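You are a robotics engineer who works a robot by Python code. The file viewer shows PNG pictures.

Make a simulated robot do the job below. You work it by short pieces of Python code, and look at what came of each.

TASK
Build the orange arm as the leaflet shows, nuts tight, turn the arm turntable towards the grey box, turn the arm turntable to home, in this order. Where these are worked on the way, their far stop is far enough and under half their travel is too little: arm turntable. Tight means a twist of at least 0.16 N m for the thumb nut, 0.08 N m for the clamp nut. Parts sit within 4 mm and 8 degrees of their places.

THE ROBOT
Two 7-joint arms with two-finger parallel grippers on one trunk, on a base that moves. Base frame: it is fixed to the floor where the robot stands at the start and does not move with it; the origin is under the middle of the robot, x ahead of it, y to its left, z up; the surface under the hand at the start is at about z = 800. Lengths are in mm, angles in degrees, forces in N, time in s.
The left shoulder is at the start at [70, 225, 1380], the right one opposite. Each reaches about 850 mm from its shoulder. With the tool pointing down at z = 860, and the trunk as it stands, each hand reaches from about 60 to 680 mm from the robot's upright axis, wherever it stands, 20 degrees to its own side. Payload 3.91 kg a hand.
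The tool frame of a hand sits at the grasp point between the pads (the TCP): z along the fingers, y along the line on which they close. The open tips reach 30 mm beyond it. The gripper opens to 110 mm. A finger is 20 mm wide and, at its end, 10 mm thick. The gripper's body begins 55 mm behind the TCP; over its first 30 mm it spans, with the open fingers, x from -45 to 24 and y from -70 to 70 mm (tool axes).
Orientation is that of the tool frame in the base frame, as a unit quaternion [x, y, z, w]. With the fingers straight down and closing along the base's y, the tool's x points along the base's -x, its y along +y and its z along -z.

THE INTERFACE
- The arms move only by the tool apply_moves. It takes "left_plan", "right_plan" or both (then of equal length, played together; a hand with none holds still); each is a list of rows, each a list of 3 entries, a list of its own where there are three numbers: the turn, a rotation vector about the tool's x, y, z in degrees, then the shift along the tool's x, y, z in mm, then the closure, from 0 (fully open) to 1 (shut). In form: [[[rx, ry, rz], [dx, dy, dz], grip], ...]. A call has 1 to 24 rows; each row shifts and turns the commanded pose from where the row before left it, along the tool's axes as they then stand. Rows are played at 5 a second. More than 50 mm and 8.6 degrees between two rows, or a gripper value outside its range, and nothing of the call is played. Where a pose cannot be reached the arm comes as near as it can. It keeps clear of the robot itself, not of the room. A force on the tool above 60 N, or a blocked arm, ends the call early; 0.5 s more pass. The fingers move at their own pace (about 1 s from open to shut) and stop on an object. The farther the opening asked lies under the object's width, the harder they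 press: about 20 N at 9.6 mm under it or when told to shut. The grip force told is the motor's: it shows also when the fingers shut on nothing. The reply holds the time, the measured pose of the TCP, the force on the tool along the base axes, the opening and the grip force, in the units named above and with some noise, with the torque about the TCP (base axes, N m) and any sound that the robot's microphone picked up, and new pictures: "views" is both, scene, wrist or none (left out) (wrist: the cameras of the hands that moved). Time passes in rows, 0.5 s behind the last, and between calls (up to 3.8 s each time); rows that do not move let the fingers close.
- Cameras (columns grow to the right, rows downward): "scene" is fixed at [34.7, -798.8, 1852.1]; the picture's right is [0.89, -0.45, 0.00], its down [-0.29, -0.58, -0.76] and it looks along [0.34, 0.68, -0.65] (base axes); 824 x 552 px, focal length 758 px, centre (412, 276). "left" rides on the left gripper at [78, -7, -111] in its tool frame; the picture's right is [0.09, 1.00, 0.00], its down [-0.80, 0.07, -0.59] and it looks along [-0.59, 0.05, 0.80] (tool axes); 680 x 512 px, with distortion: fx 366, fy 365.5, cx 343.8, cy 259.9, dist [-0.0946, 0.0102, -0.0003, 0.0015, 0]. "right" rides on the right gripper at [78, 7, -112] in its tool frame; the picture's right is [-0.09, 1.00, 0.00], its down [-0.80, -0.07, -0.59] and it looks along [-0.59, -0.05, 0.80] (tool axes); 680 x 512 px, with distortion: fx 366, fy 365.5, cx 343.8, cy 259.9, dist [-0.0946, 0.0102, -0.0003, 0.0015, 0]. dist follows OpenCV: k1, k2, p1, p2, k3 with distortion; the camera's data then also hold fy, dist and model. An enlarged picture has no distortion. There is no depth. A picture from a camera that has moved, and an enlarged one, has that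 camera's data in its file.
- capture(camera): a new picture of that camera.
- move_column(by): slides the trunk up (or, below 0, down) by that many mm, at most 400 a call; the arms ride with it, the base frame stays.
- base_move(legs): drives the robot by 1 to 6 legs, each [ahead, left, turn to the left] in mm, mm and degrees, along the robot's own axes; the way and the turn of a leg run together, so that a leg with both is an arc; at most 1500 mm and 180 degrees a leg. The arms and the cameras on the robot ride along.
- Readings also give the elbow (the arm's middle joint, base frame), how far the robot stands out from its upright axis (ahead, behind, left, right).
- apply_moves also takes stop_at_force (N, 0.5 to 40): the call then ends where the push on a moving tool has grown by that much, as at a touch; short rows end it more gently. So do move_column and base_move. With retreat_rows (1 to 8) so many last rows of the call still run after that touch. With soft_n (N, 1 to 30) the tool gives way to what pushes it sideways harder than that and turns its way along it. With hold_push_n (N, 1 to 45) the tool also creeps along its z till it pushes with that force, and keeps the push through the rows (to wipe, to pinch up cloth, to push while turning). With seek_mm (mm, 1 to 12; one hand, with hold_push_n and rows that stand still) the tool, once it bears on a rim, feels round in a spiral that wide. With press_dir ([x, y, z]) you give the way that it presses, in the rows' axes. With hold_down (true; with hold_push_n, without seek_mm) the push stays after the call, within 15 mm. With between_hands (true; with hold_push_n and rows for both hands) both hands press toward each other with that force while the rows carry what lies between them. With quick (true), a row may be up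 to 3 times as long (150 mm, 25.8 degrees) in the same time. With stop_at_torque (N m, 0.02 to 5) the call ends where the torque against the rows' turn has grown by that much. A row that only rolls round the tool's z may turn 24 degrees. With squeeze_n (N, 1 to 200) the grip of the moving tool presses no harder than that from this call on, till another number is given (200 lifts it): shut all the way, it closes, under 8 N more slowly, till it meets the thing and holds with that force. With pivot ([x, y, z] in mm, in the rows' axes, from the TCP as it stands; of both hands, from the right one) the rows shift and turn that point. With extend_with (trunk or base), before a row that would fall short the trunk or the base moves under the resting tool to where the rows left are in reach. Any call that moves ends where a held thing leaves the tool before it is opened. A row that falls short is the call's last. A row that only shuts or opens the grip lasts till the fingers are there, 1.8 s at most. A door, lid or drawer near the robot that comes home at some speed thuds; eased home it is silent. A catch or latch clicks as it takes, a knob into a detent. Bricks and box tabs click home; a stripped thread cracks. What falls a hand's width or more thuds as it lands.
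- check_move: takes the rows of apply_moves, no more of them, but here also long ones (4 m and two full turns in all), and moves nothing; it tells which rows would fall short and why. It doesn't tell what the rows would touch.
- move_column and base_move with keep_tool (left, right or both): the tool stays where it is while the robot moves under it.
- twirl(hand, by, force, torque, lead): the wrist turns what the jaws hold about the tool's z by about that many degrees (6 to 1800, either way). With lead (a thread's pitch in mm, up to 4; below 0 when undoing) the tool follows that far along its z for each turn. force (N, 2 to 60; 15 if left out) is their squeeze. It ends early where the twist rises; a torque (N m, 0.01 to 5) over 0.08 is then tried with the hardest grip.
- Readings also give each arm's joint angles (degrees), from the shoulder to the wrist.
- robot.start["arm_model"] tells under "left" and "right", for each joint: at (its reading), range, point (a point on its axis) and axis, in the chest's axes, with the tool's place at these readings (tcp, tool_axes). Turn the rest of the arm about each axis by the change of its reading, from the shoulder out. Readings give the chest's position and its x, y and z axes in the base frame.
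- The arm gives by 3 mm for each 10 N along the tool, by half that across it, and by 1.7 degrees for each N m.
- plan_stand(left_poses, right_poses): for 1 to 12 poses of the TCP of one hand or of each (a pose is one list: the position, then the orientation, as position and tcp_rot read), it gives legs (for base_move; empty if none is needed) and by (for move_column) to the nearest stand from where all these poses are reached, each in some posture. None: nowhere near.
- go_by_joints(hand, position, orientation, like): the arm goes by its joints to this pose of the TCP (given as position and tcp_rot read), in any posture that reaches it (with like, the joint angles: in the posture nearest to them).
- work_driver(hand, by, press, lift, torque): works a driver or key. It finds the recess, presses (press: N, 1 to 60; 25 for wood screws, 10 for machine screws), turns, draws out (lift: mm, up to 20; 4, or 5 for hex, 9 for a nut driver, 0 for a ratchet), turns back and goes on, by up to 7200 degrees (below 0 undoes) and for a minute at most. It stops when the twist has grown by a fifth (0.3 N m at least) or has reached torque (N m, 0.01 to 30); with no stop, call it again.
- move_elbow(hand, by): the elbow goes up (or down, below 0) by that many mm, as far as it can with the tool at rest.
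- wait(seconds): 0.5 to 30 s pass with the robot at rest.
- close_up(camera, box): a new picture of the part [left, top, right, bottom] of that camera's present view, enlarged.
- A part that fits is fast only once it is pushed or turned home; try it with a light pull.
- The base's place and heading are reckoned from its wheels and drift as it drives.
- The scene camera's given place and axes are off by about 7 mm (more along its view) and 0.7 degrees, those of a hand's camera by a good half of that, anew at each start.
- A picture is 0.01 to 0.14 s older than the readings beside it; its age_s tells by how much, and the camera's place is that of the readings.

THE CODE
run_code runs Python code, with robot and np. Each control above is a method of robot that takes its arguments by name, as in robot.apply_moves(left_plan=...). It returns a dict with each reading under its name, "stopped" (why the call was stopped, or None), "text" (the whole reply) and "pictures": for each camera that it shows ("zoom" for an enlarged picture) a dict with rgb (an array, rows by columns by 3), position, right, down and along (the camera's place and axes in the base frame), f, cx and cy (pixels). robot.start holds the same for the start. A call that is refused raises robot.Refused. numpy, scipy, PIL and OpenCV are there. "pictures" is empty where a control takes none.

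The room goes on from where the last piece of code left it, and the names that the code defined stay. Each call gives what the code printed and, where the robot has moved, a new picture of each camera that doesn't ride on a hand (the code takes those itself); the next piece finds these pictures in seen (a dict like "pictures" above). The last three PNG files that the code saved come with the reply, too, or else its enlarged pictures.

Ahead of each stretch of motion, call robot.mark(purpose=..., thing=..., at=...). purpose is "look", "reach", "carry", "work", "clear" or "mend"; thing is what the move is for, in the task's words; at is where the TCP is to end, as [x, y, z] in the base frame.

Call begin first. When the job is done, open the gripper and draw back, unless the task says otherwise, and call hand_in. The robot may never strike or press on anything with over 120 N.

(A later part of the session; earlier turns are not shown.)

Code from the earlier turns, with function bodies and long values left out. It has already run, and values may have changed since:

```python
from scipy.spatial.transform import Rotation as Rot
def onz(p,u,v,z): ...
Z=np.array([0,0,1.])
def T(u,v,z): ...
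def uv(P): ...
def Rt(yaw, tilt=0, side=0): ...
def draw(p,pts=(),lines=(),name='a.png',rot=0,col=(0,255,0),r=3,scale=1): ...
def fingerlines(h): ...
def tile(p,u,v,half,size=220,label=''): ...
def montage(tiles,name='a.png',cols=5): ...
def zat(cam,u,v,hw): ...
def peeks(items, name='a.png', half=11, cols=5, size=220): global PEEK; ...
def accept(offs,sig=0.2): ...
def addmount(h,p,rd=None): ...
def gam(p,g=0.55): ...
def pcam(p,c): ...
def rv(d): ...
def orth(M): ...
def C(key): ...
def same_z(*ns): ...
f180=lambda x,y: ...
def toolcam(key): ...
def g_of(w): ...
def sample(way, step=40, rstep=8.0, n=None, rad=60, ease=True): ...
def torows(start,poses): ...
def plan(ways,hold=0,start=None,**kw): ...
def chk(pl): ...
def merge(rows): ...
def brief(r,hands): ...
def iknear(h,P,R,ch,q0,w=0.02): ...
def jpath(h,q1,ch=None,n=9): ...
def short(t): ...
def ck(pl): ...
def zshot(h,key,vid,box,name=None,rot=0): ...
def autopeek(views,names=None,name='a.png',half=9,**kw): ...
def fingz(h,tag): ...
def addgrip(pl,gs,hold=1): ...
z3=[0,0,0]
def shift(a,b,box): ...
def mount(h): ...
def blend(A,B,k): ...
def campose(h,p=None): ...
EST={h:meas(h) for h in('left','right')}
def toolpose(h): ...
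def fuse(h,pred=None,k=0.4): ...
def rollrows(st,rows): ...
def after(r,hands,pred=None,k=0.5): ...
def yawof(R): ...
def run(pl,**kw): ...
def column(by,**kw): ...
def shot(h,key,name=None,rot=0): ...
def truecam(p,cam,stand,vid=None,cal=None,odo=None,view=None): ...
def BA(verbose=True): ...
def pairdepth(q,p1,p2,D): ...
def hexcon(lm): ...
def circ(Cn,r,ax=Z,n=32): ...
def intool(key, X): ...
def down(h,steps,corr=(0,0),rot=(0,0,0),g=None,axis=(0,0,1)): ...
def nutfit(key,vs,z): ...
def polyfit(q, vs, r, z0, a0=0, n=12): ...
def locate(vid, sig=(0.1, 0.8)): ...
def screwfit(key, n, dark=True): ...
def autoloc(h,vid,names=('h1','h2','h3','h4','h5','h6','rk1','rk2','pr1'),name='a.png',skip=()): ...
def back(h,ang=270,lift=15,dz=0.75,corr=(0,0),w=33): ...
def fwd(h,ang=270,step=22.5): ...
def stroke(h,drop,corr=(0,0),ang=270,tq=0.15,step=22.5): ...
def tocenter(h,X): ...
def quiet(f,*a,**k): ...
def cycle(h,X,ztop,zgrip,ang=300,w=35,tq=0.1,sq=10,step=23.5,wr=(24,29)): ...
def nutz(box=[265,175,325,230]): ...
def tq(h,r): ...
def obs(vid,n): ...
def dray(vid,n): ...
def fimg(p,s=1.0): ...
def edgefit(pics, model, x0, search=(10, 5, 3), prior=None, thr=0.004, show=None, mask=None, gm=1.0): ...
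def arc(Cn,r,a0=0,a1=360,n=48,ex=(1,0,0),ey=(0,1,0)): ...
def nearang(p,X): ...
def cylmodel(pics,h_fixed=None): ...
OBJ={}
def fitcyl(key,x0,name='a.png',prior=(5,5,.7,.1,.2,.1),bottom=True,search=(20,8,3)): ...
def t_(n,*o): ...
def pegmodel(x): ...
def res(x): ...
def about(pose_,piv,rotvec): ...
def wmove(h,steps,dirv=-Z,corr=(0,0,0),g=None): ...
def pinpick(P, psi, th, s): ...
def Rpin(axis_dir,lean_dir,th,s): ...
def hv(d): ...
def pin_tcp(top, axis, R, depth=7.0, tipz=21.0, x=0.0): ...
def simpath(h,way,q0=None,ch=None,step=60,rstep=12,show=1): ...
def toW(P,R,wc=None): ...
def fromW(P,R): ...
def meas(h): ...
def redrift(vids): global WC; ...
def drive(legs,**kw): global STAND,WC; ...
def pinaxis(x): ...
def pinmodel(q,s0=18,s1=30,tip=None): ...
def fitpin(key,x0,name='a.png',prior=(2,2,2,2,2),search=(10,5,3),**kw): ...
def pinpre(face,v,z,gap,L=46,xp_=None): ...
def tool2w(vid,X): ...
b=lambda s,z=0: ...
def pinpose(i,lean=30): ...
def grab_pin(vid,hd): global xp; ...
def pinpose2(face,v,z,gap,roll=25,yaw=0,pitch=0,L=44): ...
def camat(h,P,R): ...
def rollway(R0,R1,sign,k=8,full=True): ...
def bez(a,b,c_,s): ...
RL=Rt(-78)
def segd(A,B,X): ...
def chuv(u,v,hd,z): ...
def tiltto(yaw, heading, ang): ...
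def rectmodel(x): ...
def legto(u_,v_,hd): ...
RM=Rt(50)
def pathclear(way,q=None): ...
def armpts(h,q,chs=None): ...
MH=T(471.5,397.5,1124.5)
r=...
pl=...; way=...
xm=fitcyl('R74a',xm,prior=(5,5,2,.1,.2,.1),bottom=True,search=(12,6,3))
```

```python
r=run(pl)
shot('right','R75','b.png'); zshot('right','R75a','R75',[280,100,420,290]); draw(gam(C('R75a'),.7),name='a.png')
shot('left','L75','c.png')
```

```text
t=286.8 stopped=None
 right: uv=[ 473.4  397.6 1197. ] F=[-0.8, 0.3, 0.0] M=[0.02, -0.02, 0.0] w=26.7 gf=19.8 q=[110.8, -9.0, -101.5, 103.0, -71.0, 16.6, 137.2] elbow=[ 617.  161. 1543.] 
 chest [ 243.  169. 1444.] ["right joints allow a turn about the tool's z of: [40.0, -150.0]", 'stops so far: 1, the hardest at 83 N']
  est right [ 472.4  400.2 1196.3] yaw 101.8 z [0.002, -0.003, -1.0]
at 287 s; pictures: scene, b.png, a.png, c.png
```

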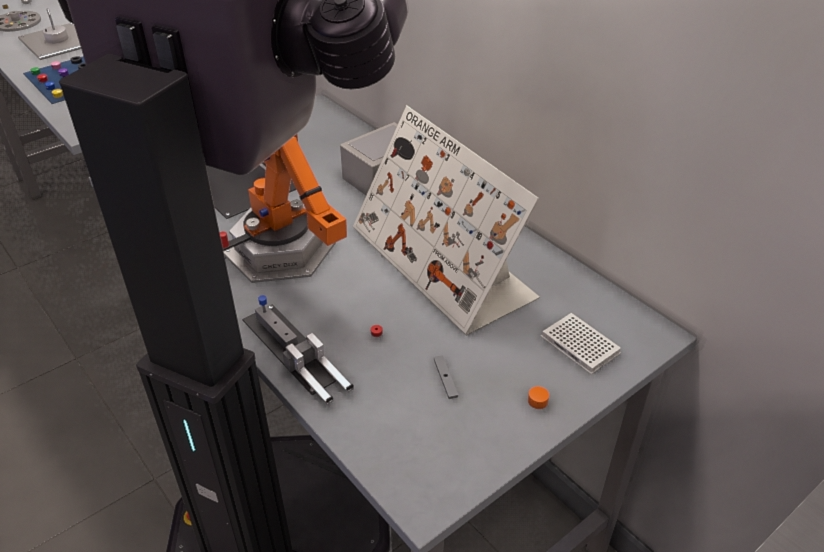

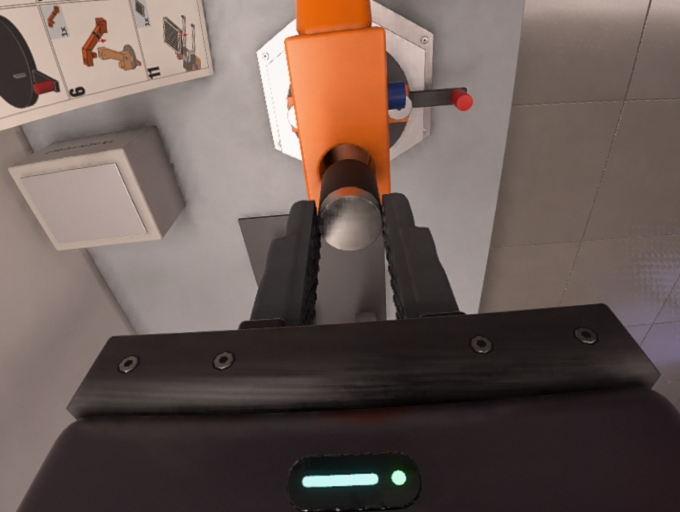

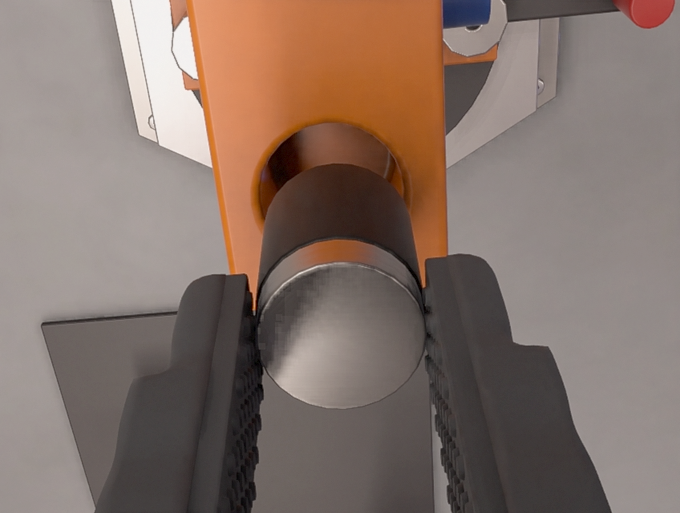

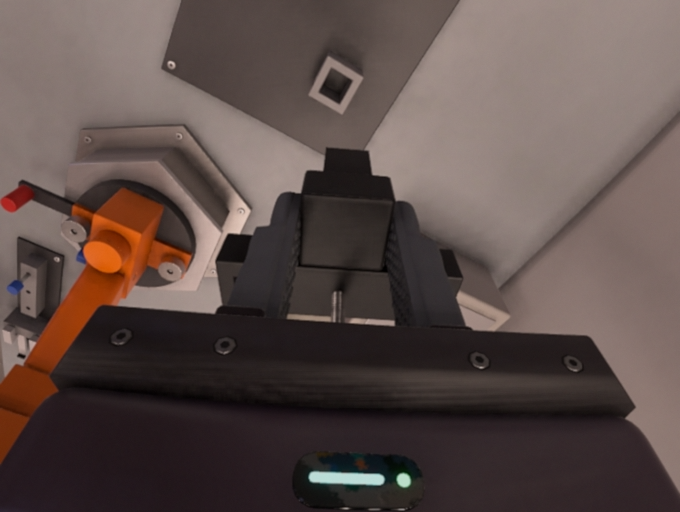

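```python
autoloc('right','R75',name=None)
q=toolcam('R75a'); X0=intool('R75',MH); print(X0)
def holemodel(x):
    c=np.array(x[:3]); Rz=Rot.from_euler('z',x[3],degrees=True)
    L=[arc(c+[0,0,1.2],x[4],-95,95,30)]
    for s in(1,-1): L.append(np.linspace(c+Rz.apply([38,s*22.5,.5]),c+Rz.apply([-12,s*22.5,.5]),20))
    return L
x,e,nn=edgefit([q],holemodel,np.r_[X0,0,14.8],search=(12,6,3),prior=(9,9,3,3,1),show='a.png',gm=.7); print(x,e,nn, uv(tool2w('R75',x[:3])))
xm=fitcyl('R75a',xm,name='b.png',prior=(5,5,2,.1,.2,.1),bottom=True,search=(8,4,3))
```

```text
view [-0.05  0.04  0.02 -0.31 -0.41  0.12] res [ 0.2 -0.1 -0.1  0. ]
[ 1.99  0.46 71.9 ]
[ 3.33 -1.09 71.43 -0.18 14.55] 0.42 73 [ 473.04  396.16 1124.97]
cyl [ 0.01 -0.56 22.65 13.35 39.36 13.98] 0.39 77
at 287 s; pictures: a.png, b.png
```

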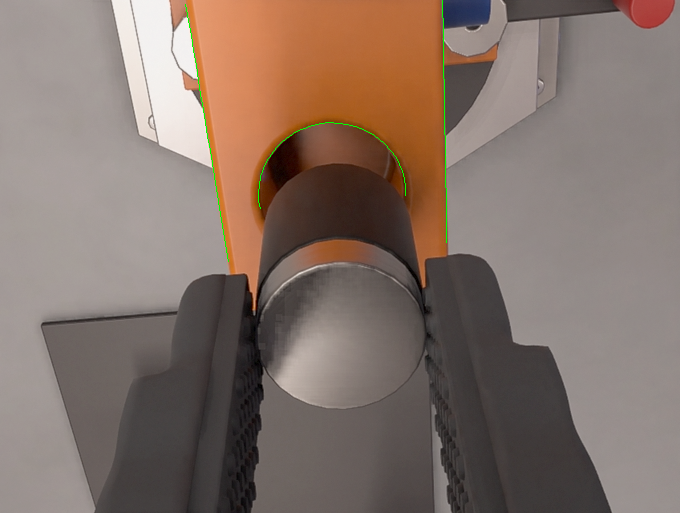

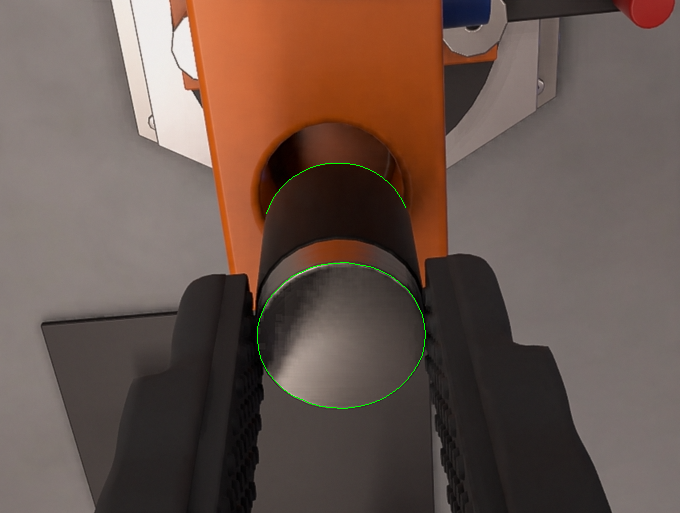

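```python
P,R=EST['right']; bot=P+R.apply([0.2,0,61.5])
R2=R*Rot.from_rotvec([-0.6,-1.4,0],degrees=True); P2=bot+R.apply([3.1,-0.55,0])-R2.apply([0.2,0,61.5]); dn=R2.apply([0,0,1])
ps=[(P2+dn*d,R2,1.0) for d in np.cumsum([1.5,3,2.5,1.5,1.5,1.5,2,3,4,4,4,2.5,1.5,1.2,1.2,1,1])]
r=run({'right_plan':torows((P,R),ps)},stop_at_force=6)
shot('right','R76'); zshot('right','R76a','R76',[280,130,420,290]); draw(gam(C('R76a'),.7),name='a.png')
```

```text
t=289.3 stopped=stopped in row 10 (right hand): the force on the tool changed by as much as was asked; the commanded pose now lies on the row's line, as far along as the tool got
 right: uv=[ 475.6  392.9 1184. ] F=[-0.9, 0.2, -0.2] M=[0.01, 0.05, 0.02] w=26.7 gf=20.6 q=[108.9, -7.1, -102.7, 104.9, -69.3, 13.5, 137.2] elbow=[ 629.  153. 1535.] 
 chest [ 243.  169. 1444.] ["right joints allow a turn about the tool's z of: [40.0, -160.0]", 'stops so far: 1, the hardest at 83 N', "stopped in row 10 (right hand): the force on the tool changed by as much as was asked; the commanded pose now lies on the row's line, as far along as the tool got"]
  est right [ 474.3  395.7 1183.8] yaw 101.9 z [-0.013, 0.018, -1.0]
at 289 s; pictures: scene, a.png
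```

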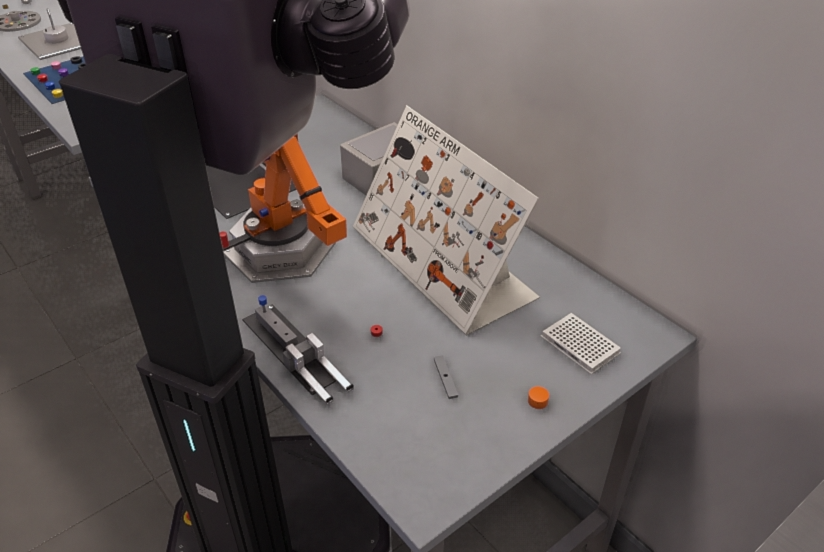

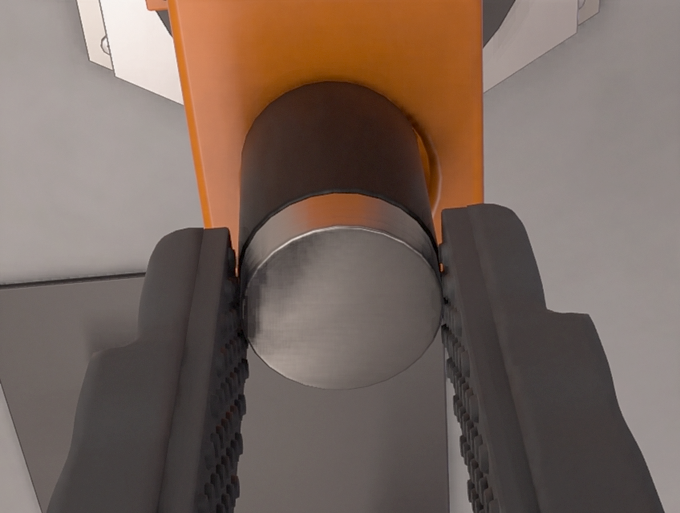

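```python
q=toolcam('R76a')
xm2=fitcyl('R76a',xm,name='b.png',prior=(5,5,2,.1,.2,.1),bottom=True,search=(12,6,3))
def sidemodel(x):
    c=np.array(x[:3]); Rz=Rot.from_euler('z',x[3],degrees=True)
    return [np.linspace(c+Rz.apply([26,s*22.5,.5]),c+Rz.apply([-8,s*22.5,.5]),20) for s in(1,-1)]+[arc(c+[0,0,0],15.9,50,105,14)]
X0=intool('R76',tool2w('R75',x[:3])); print(X0)
x2,e,nn=edgefit([q],sidemodel,np.r_[X0,-0.2],search=(12,6,3),prior=(3,9,3,3),show='a.png',gm=.7); print(x2,e,nn)
zshot('right','R76w','R76',[270,0,430,120],'c.png')
```

```text
cyl [-0.52 -0.42 22.32 13.1  39.36 13.99] 0.73 61
[ 0.73  0.7  58.85]
[-0.44  0.15 58.44 -0.11] 0.27 53
at 289 s; pictures: b.png, a.png, c.png
```

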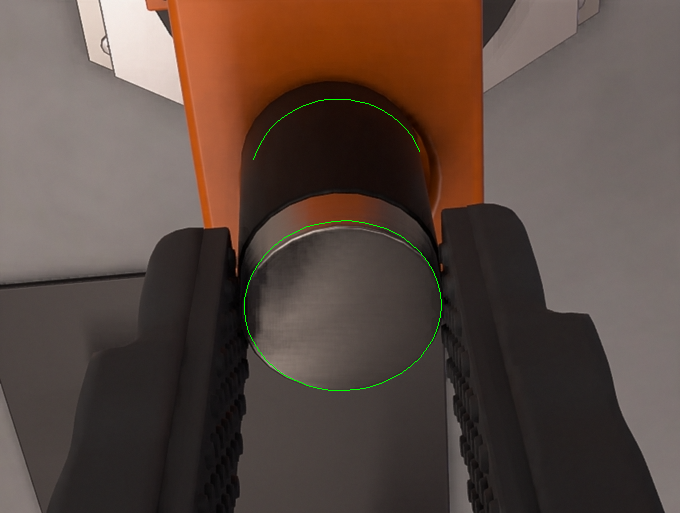

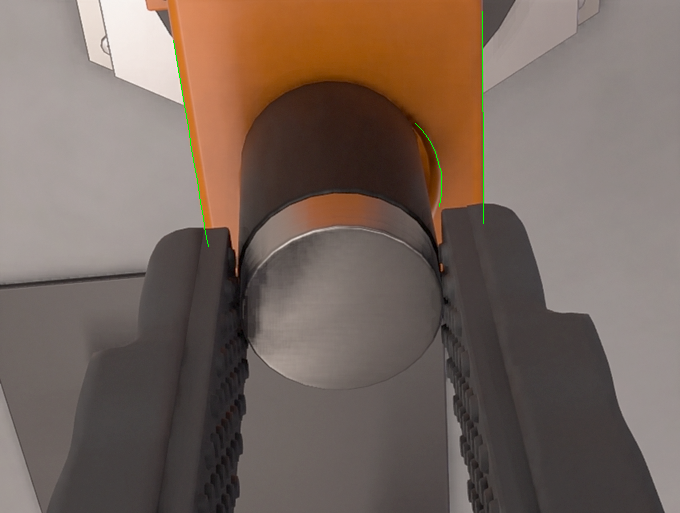

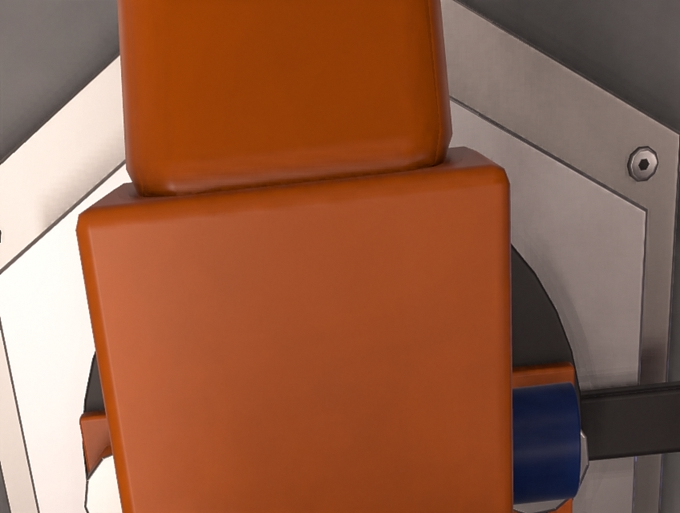

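```python
def motmodel(x):
    Rm=Rot.from_rotvec([x[4],x[3],0],degrees=True); ex,ey,a=Rm.apply(np.eye(3)); c=np.array(x[:3])
    L=[arc(c,13.2,0,360,48,ex,ey),arc(c+39.4*a,13.95,-68,60,24,ex,ey),arc(c+8.0*a,13.35,-60,55,20,ex,ey)]
    return L
for key,x0 in(('R74a',[0.4,-.5,21.5,0,0]),('R75a',[0.4,-.5,21.5,0,0]),('R76a',[-0.3,-.5,21.5,4,0])):
    xt,e,nn=edgefit([toolcam(key)],motmodel,x0,search=(10,5,3),prior=(3,3,2,8,3),show='a.png',gm=.7); a=Rot.from_rotvec([xt[4],xt[3],0],degrees=True).apply([0,0,1]); print(key,xt,e,nn,'bottom',xt[:3]+39.4*a)
```

```text
R74a [ 1.23 -0.57 20.49 -0.71 -0.21] 0.28 96 bottom [ 0.74 -0.42 59.89]
R75a [ 0.73 -0.57 21.49 -0.5  -0.07] 0.29 97 bottom [ 0.38 -0.53 60.89]
R76a [-0.11 -0.43 20.86  5.33  1.15] 0.52 96 bottom [ 3.55 -1.22 60.08]
at 289 s; pictures: a.png
```

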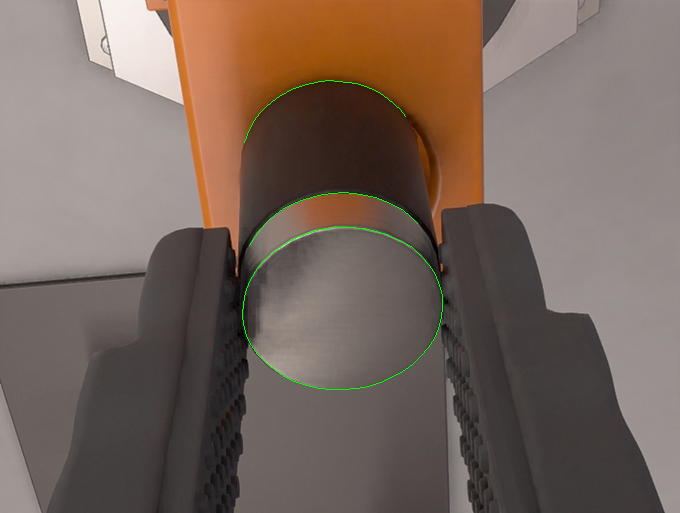

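```python
robot.mark(purpose='mend',thing='motor 2',at=(EST['right'][0]+2.5*Z).round().tolist())
EST['right']=meas('right'); P,R=EST['right']; top=np.array([-0.1,-0.45,20.9])
R2=R*Rot.from_rotvec([0,-5.2,0],degrees=True); P2=P+R.apply(top+[-0.3,0.6,-2.8])-R2.apply(top)
Rh=R*Rot.from_rotvec([0,-1.7,0],degrees=True); Ph=P+R.apply(top+[-0.1,0.2,-2.4])-Rh.apply(top)
r=run({'right_plan':torows((P,R),[(Ph,Rh,1.0),(P2,R2,1.0),(P2,R2,1.0)])})
shot('right','R77'); zshot('right','R77a','R77',[280,130,420,290]); q=toolcam('R77a')
xt,e,nn=edgefit([q],motmodel,[-0.1,-.45,20.9,5.2,0.3],search=(10,5,3),prior=(3,3,2,8,3),show='a.png',gm=.7); a=Rot.from_rotvec([xt[4],xt[3],0],degrees=True).apply([0,0,1]); print(xt,e,nn,'bottom',xt[:3]+39.4*a)
def sidemodel2(x,tilt=5.2):
    c=np.array(x[:3]); Rz=Rot.from_euler('y',tilt,degrees=True)*Rot.from_euler('z',x[3],degrees=True); ex,ey,_=Rz.apply(np.eye(3))
    return [np.linspace(c+Rz.apply([26,s*22.5,.5]),c+Rz.apply([-8,s*22.5,.5]),20) for s in(1,-1)]+[arc(c,15.9,-100,105,40,ex,ey)]
X0=intool('R77',tool2w('R76',x2[:3])); print(X0)
x3,e,nn=edgefit([q],sidemodel2,np.r_[X0,-0.2],search=(6,4,3),prior=(3,9,3,3),show='b.png',gm=.7); print(x3,e,nn); draw(gam(q,.7),name='c.png')
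```

```text
t=290.3 stopped=None
 right: uv=[ 473.6  389.5 1185.8] F=[0.6, 0.6, -0.8] M=[-0.01, 0.0, 0.02] w=26.7 gf=19.7 q=[108.3, -3.1, -102.1, 110.3, -66.6, 7.8, 138.9] elbow=[ 639.  134. 1532.] 
 chest [ 243.  168. 1444.] ["right joints allow a turn about the tool's z of: [40.0, -200.0]", 'stops so far: 1, the hardest at 83 N']
  est right [ 473.8  393.7 1186.3] yaw 101.9 z [-0.032, 0.109, -0.994]
[-0.26 -0.53 21.25  5.45  1.38] 0.43 96 bottom [ 3.48 -1.48 60.46]
[ 3.24 -0.28 60.95]
[ 2.64 -0.06 60.88  0.24] 0.61 78
at 290 s; pictures: scene, a.png, b.png, c.png
```

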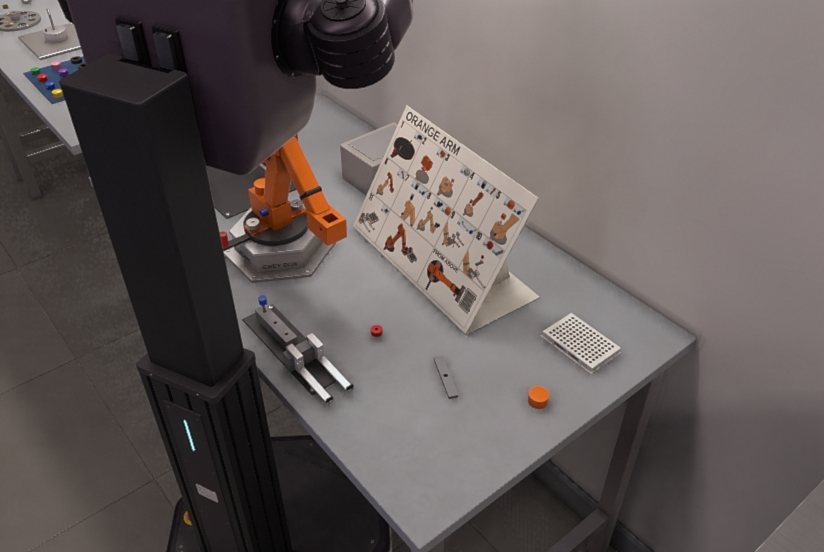

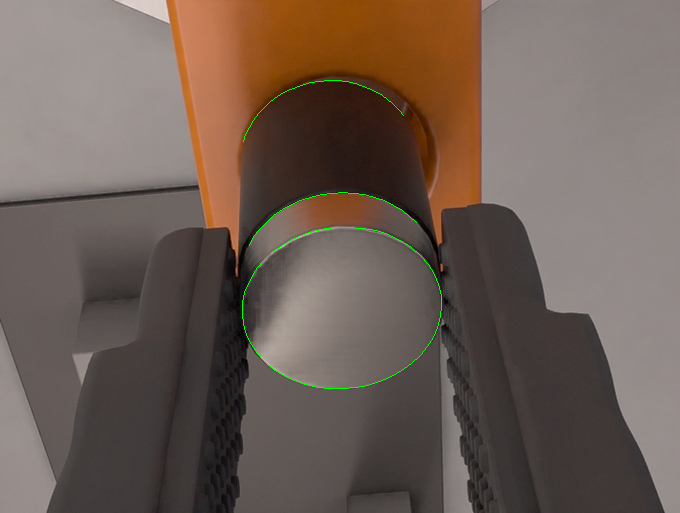

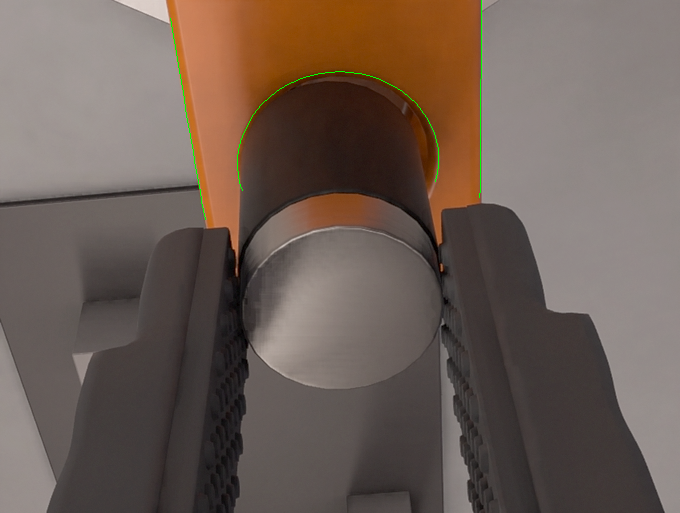

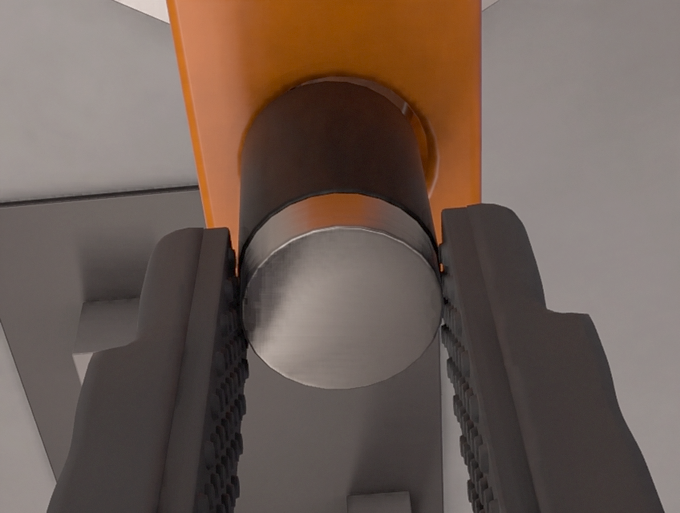

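```python
robot.mark(purpose='carry',thing='motor 2 into the forearm',at=(EST['right'][0]-25*Z).round().tolist())
P,R=EST['right']; top=xt[:3]
R2=R*Rot.from_rotvec([-1.1,0,0],degrees=True); P2=P+R.apply(top+[-0.45,0.6,0])-R2.apply(top); dn=R2.apply(a)
ps=[(P2+dn*d,R2,1.0) for d in np.cumsum([0,1,1,1,1.5,2,3,4,4,3,2,1.5,1.2,1.2,1,1])]
r=run({'right_plan':torows((P,R),ps)},stop_at_force=5)
shot('right','R78'); zshot('right','R78a','R78',[280,130,420,290]); draw(gam(C('R78a'),.7),name='a.png')
```

```text
t=292.1 stopped=stopped in row 7 (right hand): the force on the tool changed by as much as was asked; the commanded pose now lies on the row's line, as far along as the tool got
 right: uv=[ 474.7  390.8 1183.7] F=[-1.0, 0.1, 1.6] M=[0.04, 0.0, -0.04] w=26.7 gf=20.4 q=[107.5, -2.7, -102.2, 109.7, -66.2, 8.3, 138.0] elbow=[ 638.  134. 1528.] 
 chest [ 243.  169. 1444.] ["right joints allow a turn about the tool's z of: [40.0, -200.0]", 'stops so far: 1, the hardest at 83 N', "stopped in row 7 (right hand): the force on the tool changed by as much as was asked; the commanded pose now lies on the row's line, as far along as the tool got"]
  est right [ 473.9  393.7 1183.2] yaw 102.0 z [-0.052, 0.102, -0.993]
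at 292 s; pictures: scene, a.png
```

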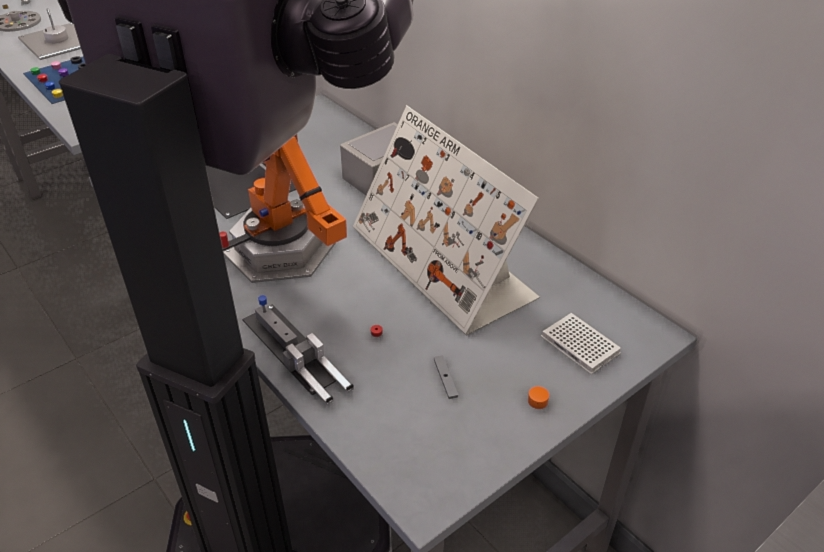

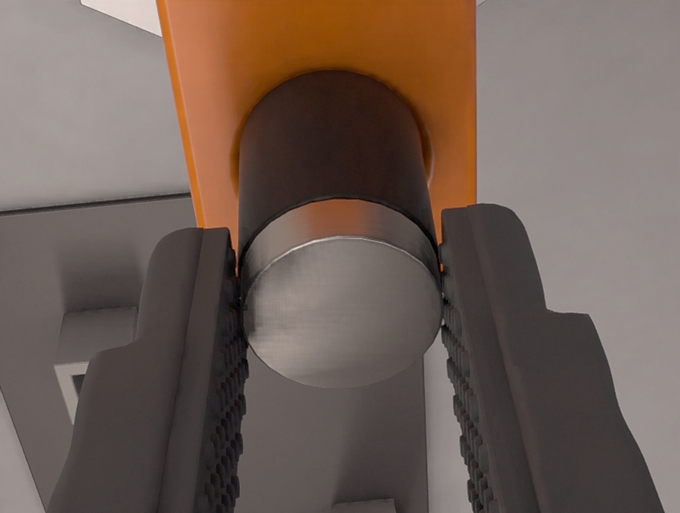

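```python
def measmot(vid,xt0,tilt,X0,show=True):
    key=vid+'a'; q=toolcam(key)
    xt,e,nn=edgefit([q],motmodel,xt0,search=(12,6,3),prior=(3,3,2,8,3),show='a.png',gm=.7); a=Rot.from_rotvec([xt[4],xt[3],0],degrees=True).apply([0,0,1]); print('motor',xt,e,nn,'bottom',xt[:3]+39.4*a)
    zshot('right',vid+'w',vid,[260,0,440,200]); qw=toolcam(vid+'w')
    def m(x):
        c=np.array(x[:3]); Rz=Rot.from_rotvec([tilt[0],tilt[1],0],degrees=True)*Rot.from_euler('z',x[3],degrees=True)
        return [np.linspace(c+Rz.apply([62,s*22.5,.5]),c+Rz.apply([0,s*22.5,.5]),30) for s in(1,-1)]+[np.linspace(c+Rz.apply([x[4],-18,0]),c+Rz.apply([x[4],18,0]),16)]
    x,e,nn=edgefit([qw],m,np.r_[X0,0,66.7],search=(8,4,3),prior=(9,9,3,3,.01),show='b.png',gm=.7); print('hole by outline',x,e,nn)
    return xt,a,x
X0=intool('R78',tool2w('R77',x3[:3])); print(X0)
xt,a,x4=measmot('R78',[-0.8,-.45,20.9,8.5,1.2],(1.1,5.2),X0)
zshot('right','R78z','R78',[310,140,390,200]); draw(gam(C('R78z'),.55),name='c.png')
```

```text
[ 2.2  -1.18 57.78]
motor [-0.89 -0.48 21.07  9.91  1.08] 0.42 95 bottom [ 5.89 -1.22 59.87]
hole by outline [ 3.04 -0.89 58.39 -0.22 66.7 ] 0.26 80
at 292 s; pictures: a.png, b.png, c.png
```

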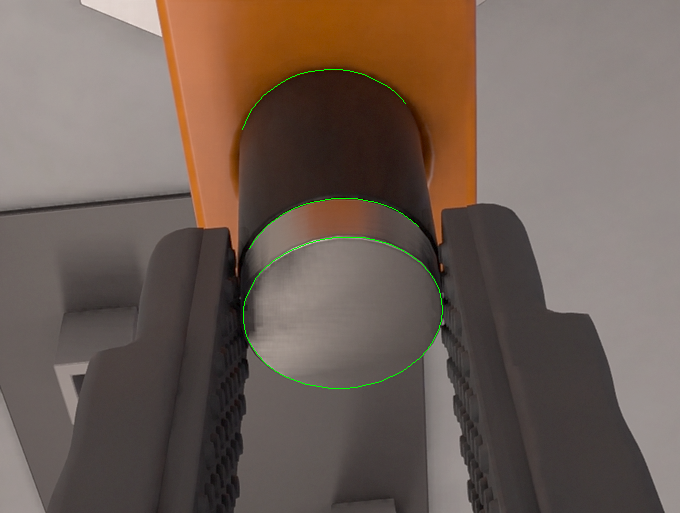

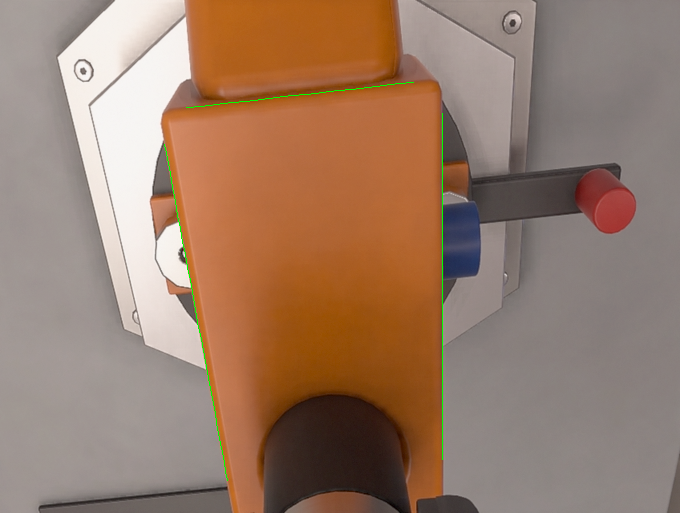

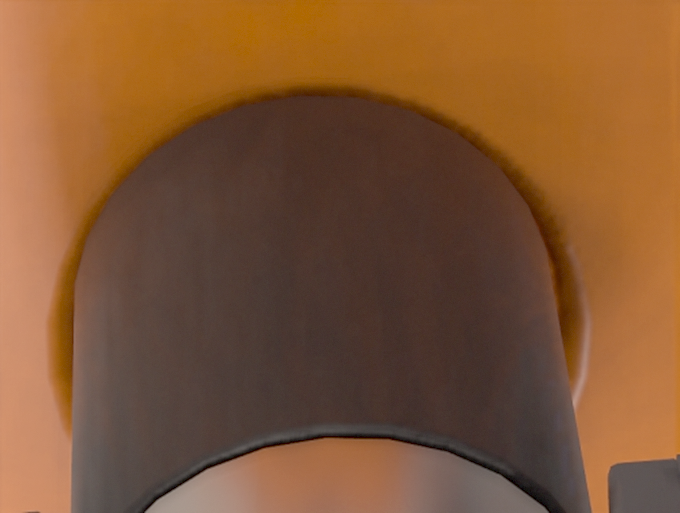

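```python
robot.mark(purpose='mend',thing='motor 2',at=(EST['right'][0]+1.6*Z).round().tolist())
P,R=EST['right']; top=xt[:3]; ax5=Rot.from_euler('y',5.2,degrees=True)
R2=R*Rot.from_rotvec([0,-3.2,0],degrees=True); P2=P+R.apply(top+ax5.apply([-1.7,0.2,-1.7]))-R2.apply(top)
Rh=R*Rot.from_rotvec([0,-1.0,0],degrees=True); Ph=P+R.apply(top+ax5.apply([-0.4,0,-1.6]))-Rh.apply(top)
r=run({'right_plan':torows((P,R),[(Ph,Rh,1.0),(P2,R2,1.0),(P2,R2,1.0)])})
shot('right','R79'); zshot('right','R79a','R79',[280,130,420,290])
X0=intool('R79',tool2w('R78',x4[:3])); print(X0)
xt,a,x5=measmot('R79',xt,(1.1,8.4),X0)
zshot('right','R79z','R79',[310,140,390,200]); draw(gam(C('R79z'),.55),name='c.png')
```

```text
t=293.2 stopped=None
 right: uv=[ 472.9  390.  1183.9] F=[-0.7, -0.4, -0.4] M=[-0.02, -0.03, 0.02] w=26.7 gf=19.7 q=[106.9, -0.6, -102.1, 112.5, -64.3, 4.6, 138.5] elbow=[ 645.  126. 1528.] 
 chest [ 243.  169. 1444.] ["right joints allow a turn about the tool's z of: [40.0, -210.0]", 'stops so far: 1, the hardest at 83 N']
  est right [ 473.3  394.1 1184.2] yaw 102.1 z [-0.064, 0.157, -0.986]
[ 6.88 -1.53 58.99]
motor [-0.9  -0.5  21.02  9.85  1.04] 0.34 97 bottom [ 5.84 -1.21 59.84]
hole by outline [ 6.89 -1.27 58.16 -0.22 66.7 ] 0.3 79
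at 293 s; pictures: scene, a.png, b.png, c.png
```

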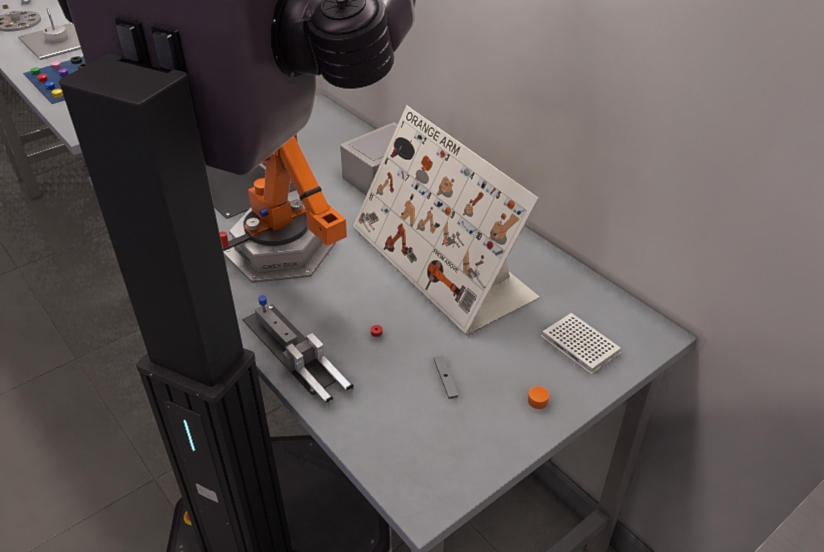

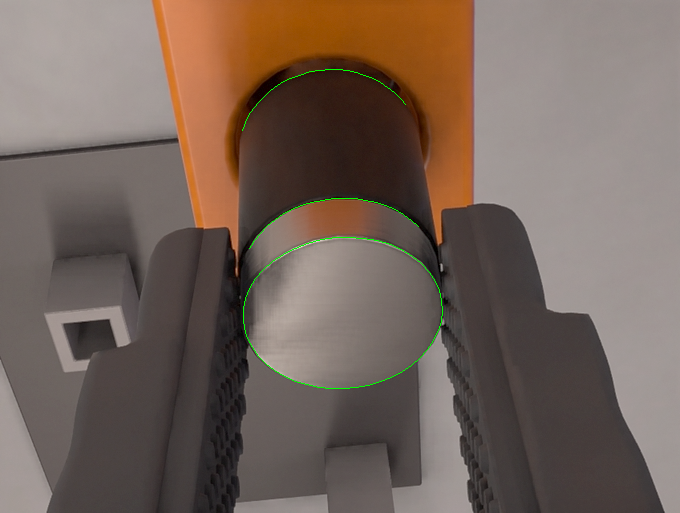

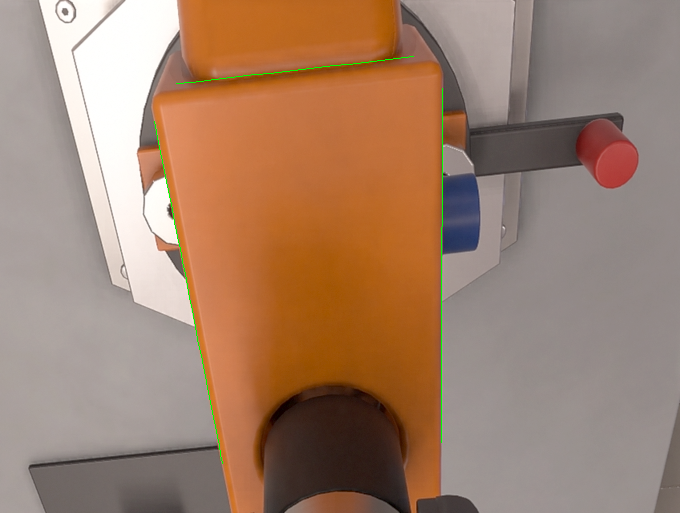

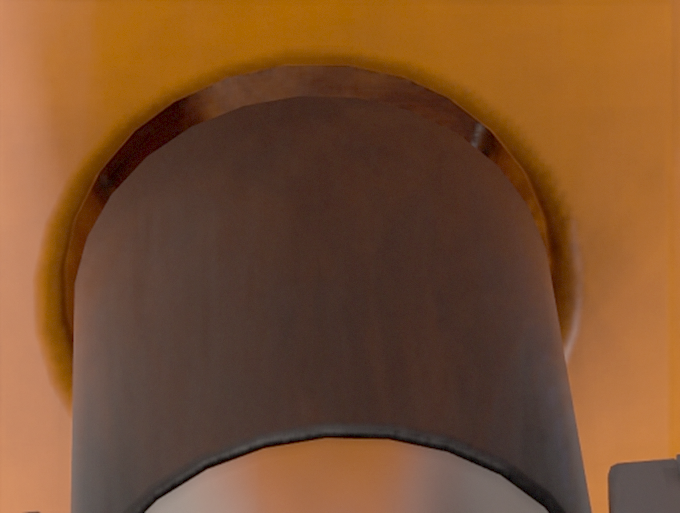

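```python
robot.mark(purpose='carry',thing='motor 2 into the forearm',at=(EST['right'][0]-23*Z).round().tolist())
P,R=EST['right']; bot=xt[:3]+39.4*a; dn=R.apply(Rot.from_rotvec([1.1,8.6,0],degrees=True).apply([0,0,1]))
ps=[]
for d in np.cumsum([1,1,1.5,2,3,4,4,2.5,1.5,1.2,1.2,1,1,1]):
    s=min(d/6,1); R2=R*Rot.from_rotvec([0,-1.0*s,0],degrees=True); ps.append((P+R.apply(bot+[0.4*s,0,0])-R2.apply(bot)+dn*d,R2,1.0))
r=run({'right_plan':torows((P,R),ps)},stop_at_force=5)
shot('right','R80'); zshot('right','R80a','R80',[280,130,420,290]); draw(gam(C('R80a'),.7),name='a.png')
```

```text
t=296.5 stopped=None
 right: uv=[ 474.   389.6 1158.3] F=[-1.8, 0.4, 0.2] M=[0.02, 0.04, 0.01] w=26.7 gf=20.6 q=[104.0, -0.6, -105.1, 112.6, -62.1, 0.1, 137.5] elbow=[ 649.  127. 1511.] 
 chest [ 243.  169. 1444.] ["right joints allow a turn about the tool's z of: [40.0, -190.0]", 'stops so far: 1, the hardest at 83 N']
  est right [ 473.3  392.9 1157.8] yaw 102.1 z [-0.067, 0.176, -0.982]
at 296 s; pictures: scene, a.png
```

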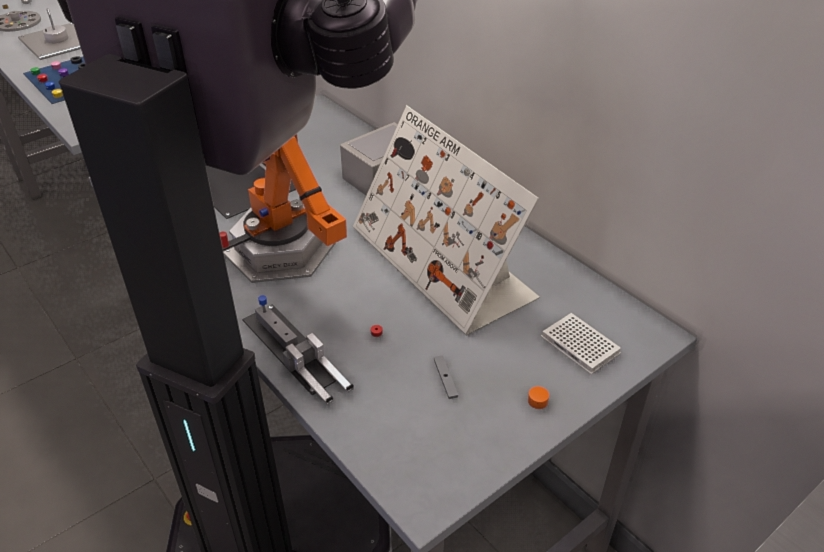

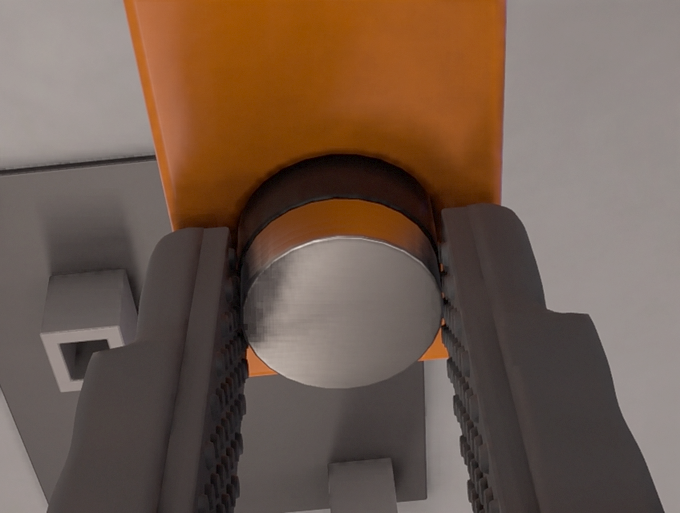

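```python
zshot('scene','Se80','S',[295,185,365,250],'a.png')
MT=tool2w('R80',xt[:3]); print('motor top',uv(MT))
zshot('scene','Scap80','S',[520,380,560,415],'b.png'); print(uv(OBJ['cap1'][:3]),OBJ['cap1'])
```

```text
motor top [ 473.19  397.69 1137.35]
[ 593.37 -243.18  819.62] [ 630.97 -114.5   819.62   17.81   19.63   17.94]
at 296 s; pictures: a.png, b.png
```

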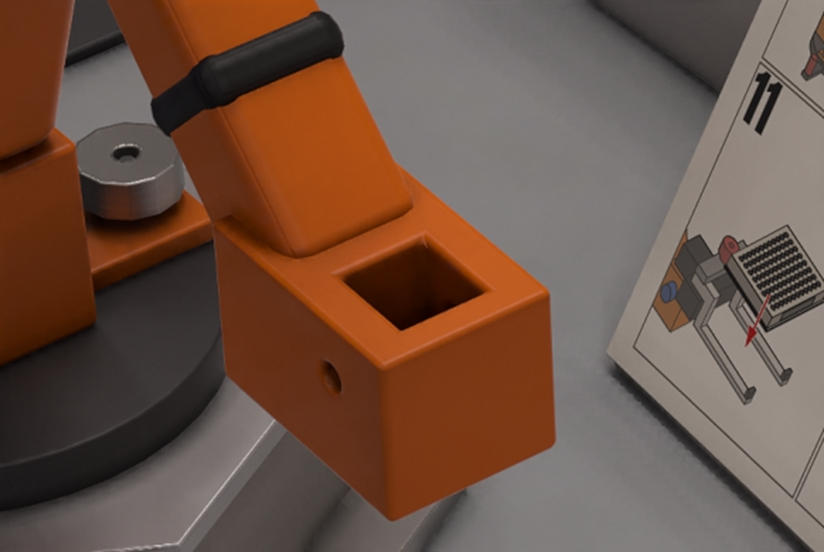

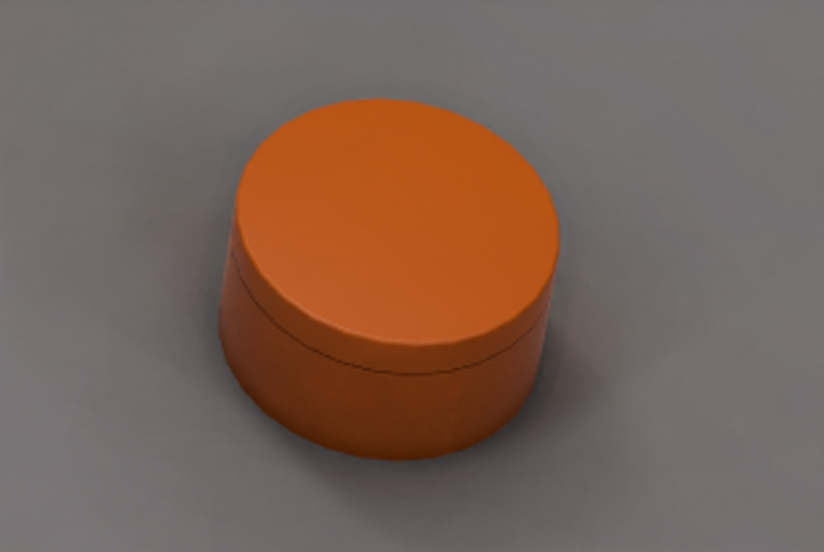

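```python
c=C('Se80')
for z_ in(1004,1007):
    X=np.array([uv(onz(c,*p,z_)) for p in[(330,276),(427,232),(494,289),(400,331)]]); print(X.round(1).tolist(),X.mean(0).round(1))
ES=T(471,201,1006)
CAPP=OBJ['cap1'][:3]; P,R=EST['right']; g=g_of(46)
RC=Rt(20)
wr_=[(P+42*Z,R,g),(T(590,300,1195),Rt(85),g),(T(660,80,1085),Rt(55),g_of(52)),(T(625,-150,960),Rt(30),g_of(56)),(CAPP+62*Z,RC,g_of(56))]
wl=[(T(612,560,1104),Rt(-60),1.0),(T(600,300,1108),RL,1.0),(T(565,215,1100),RL,1.0),(ES+T(0,-4.4,82),RL,1.0)]
pr_=plan({'right':wr_},rad=45)['right_plan']; pl_=plan({'left':wl},rad=45,step=36)['left_plan']; print(len(pr_),len(pl_))
n=max(len(pr_),len(pl_)+5)
pl={'right_plan':pr_+[[z3,z3,pr_[-1][2]]]*(n-len(pr_)),'left_plan':[[z3,z3,1.0]]*(n-len(pl_))+pl_}
ck(pl)
```

```text
[[459.7, 218.4, 1004.0], [485.8, 218.5, 1004.0], [485.0, 191.5, 1004.0], [460.2, 191.9, 1004.0]] [ 472.7  205.1 1004. ]
[[457.6, 214.8, 1007.0], [483.5, 214.9, 1007.0], [482.8, 188.0, 1007.0], [458.1, 188.4, 1007.0]] [ 470.5  201.5 1007. ]
22 17
22 every row is in reach
at 296 s; pictures: scene
```

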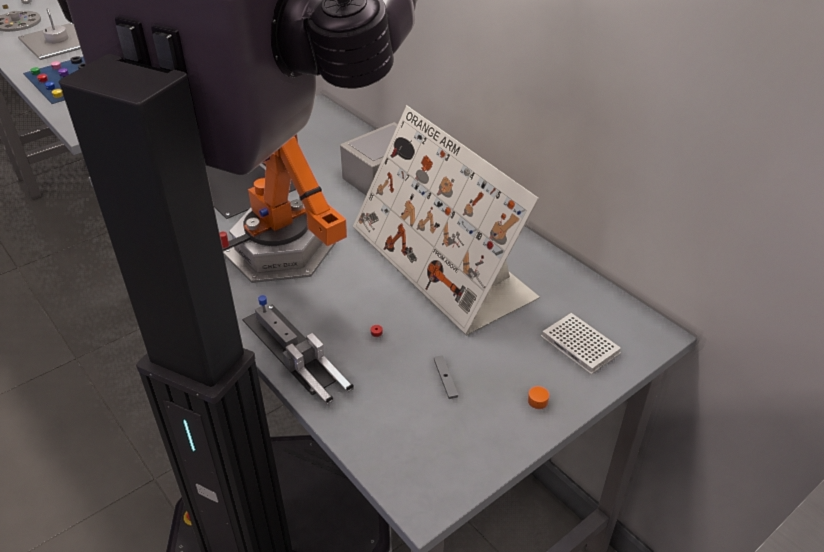

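```python
robot.mark(purpose='clear',thing='motor 2',at=(P+42*Z).round().tolist())
r=quiet(run,{'right_plan':[[z3,z3,g_of(46)]]})
pr_=plan({'right':wr_},rad=45)['right_plan']; n=max(len(pr_),len(pl_)+5)
pl={'right_plan':pr_+[[z3,z3,pr_[-1][2]]]*(n-len(pr_)),'left_plan':[[z3,z3,1.0]]*(n-len(pl_))+pl_}
robot.mark(purpose='carry',thing='black head (left hand); right hand reaches for the cap',at=(ES+T(0,-4.4,82)).round().tolist())
r=run(pl)
shot('left','L81','a.png'); shot('right','R81','b.png'); zshot('scene','Se81','S',[285,150,375,245],'c.png')
```

```text
t=302.7 stopped=None
 right: uv=[ 586.9 -245.6  882.8] F=[-0.2, 0.6, 0.0] M=[0.02, -0.03, -0.04] w=55.4 gf=0.0 q=[58.3, 89.5, -133.4, 94.8, -14.9, -4.9, 108.0] elbow=[ 522. -283. 1427.]
 left: uv=[ 470.6  193.6 1086.5] F=[-0.1, 0.0, -1.4] M=[0.02, 0.0, 0.01] w=35.3 gf=20.0 q=[92.9, -8.7, -110.9, 115.2, -69.4, -6.4, 97.6] elbow=[ 505.  462. 1452.] 
 chest [ 242.  161. 1446.] ["left joints allow a turn about the tool's z of: [150.0, -70.0]", "right joints allow a turn about the tool's z of: [60.0, -280.0]", 'stops so far: 1, the hardest at 83 N']
  est right [ 589.7 -241.2  882.6] yaw 20.1 z [-0.004, 0.001, -1.0]
  est left [ 471.   197.  1087.2] yaw -78.1 z [-0.001, 0.0, -1.0]
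at 303 s; pictures: scene, a.png, b.png, c.png
```

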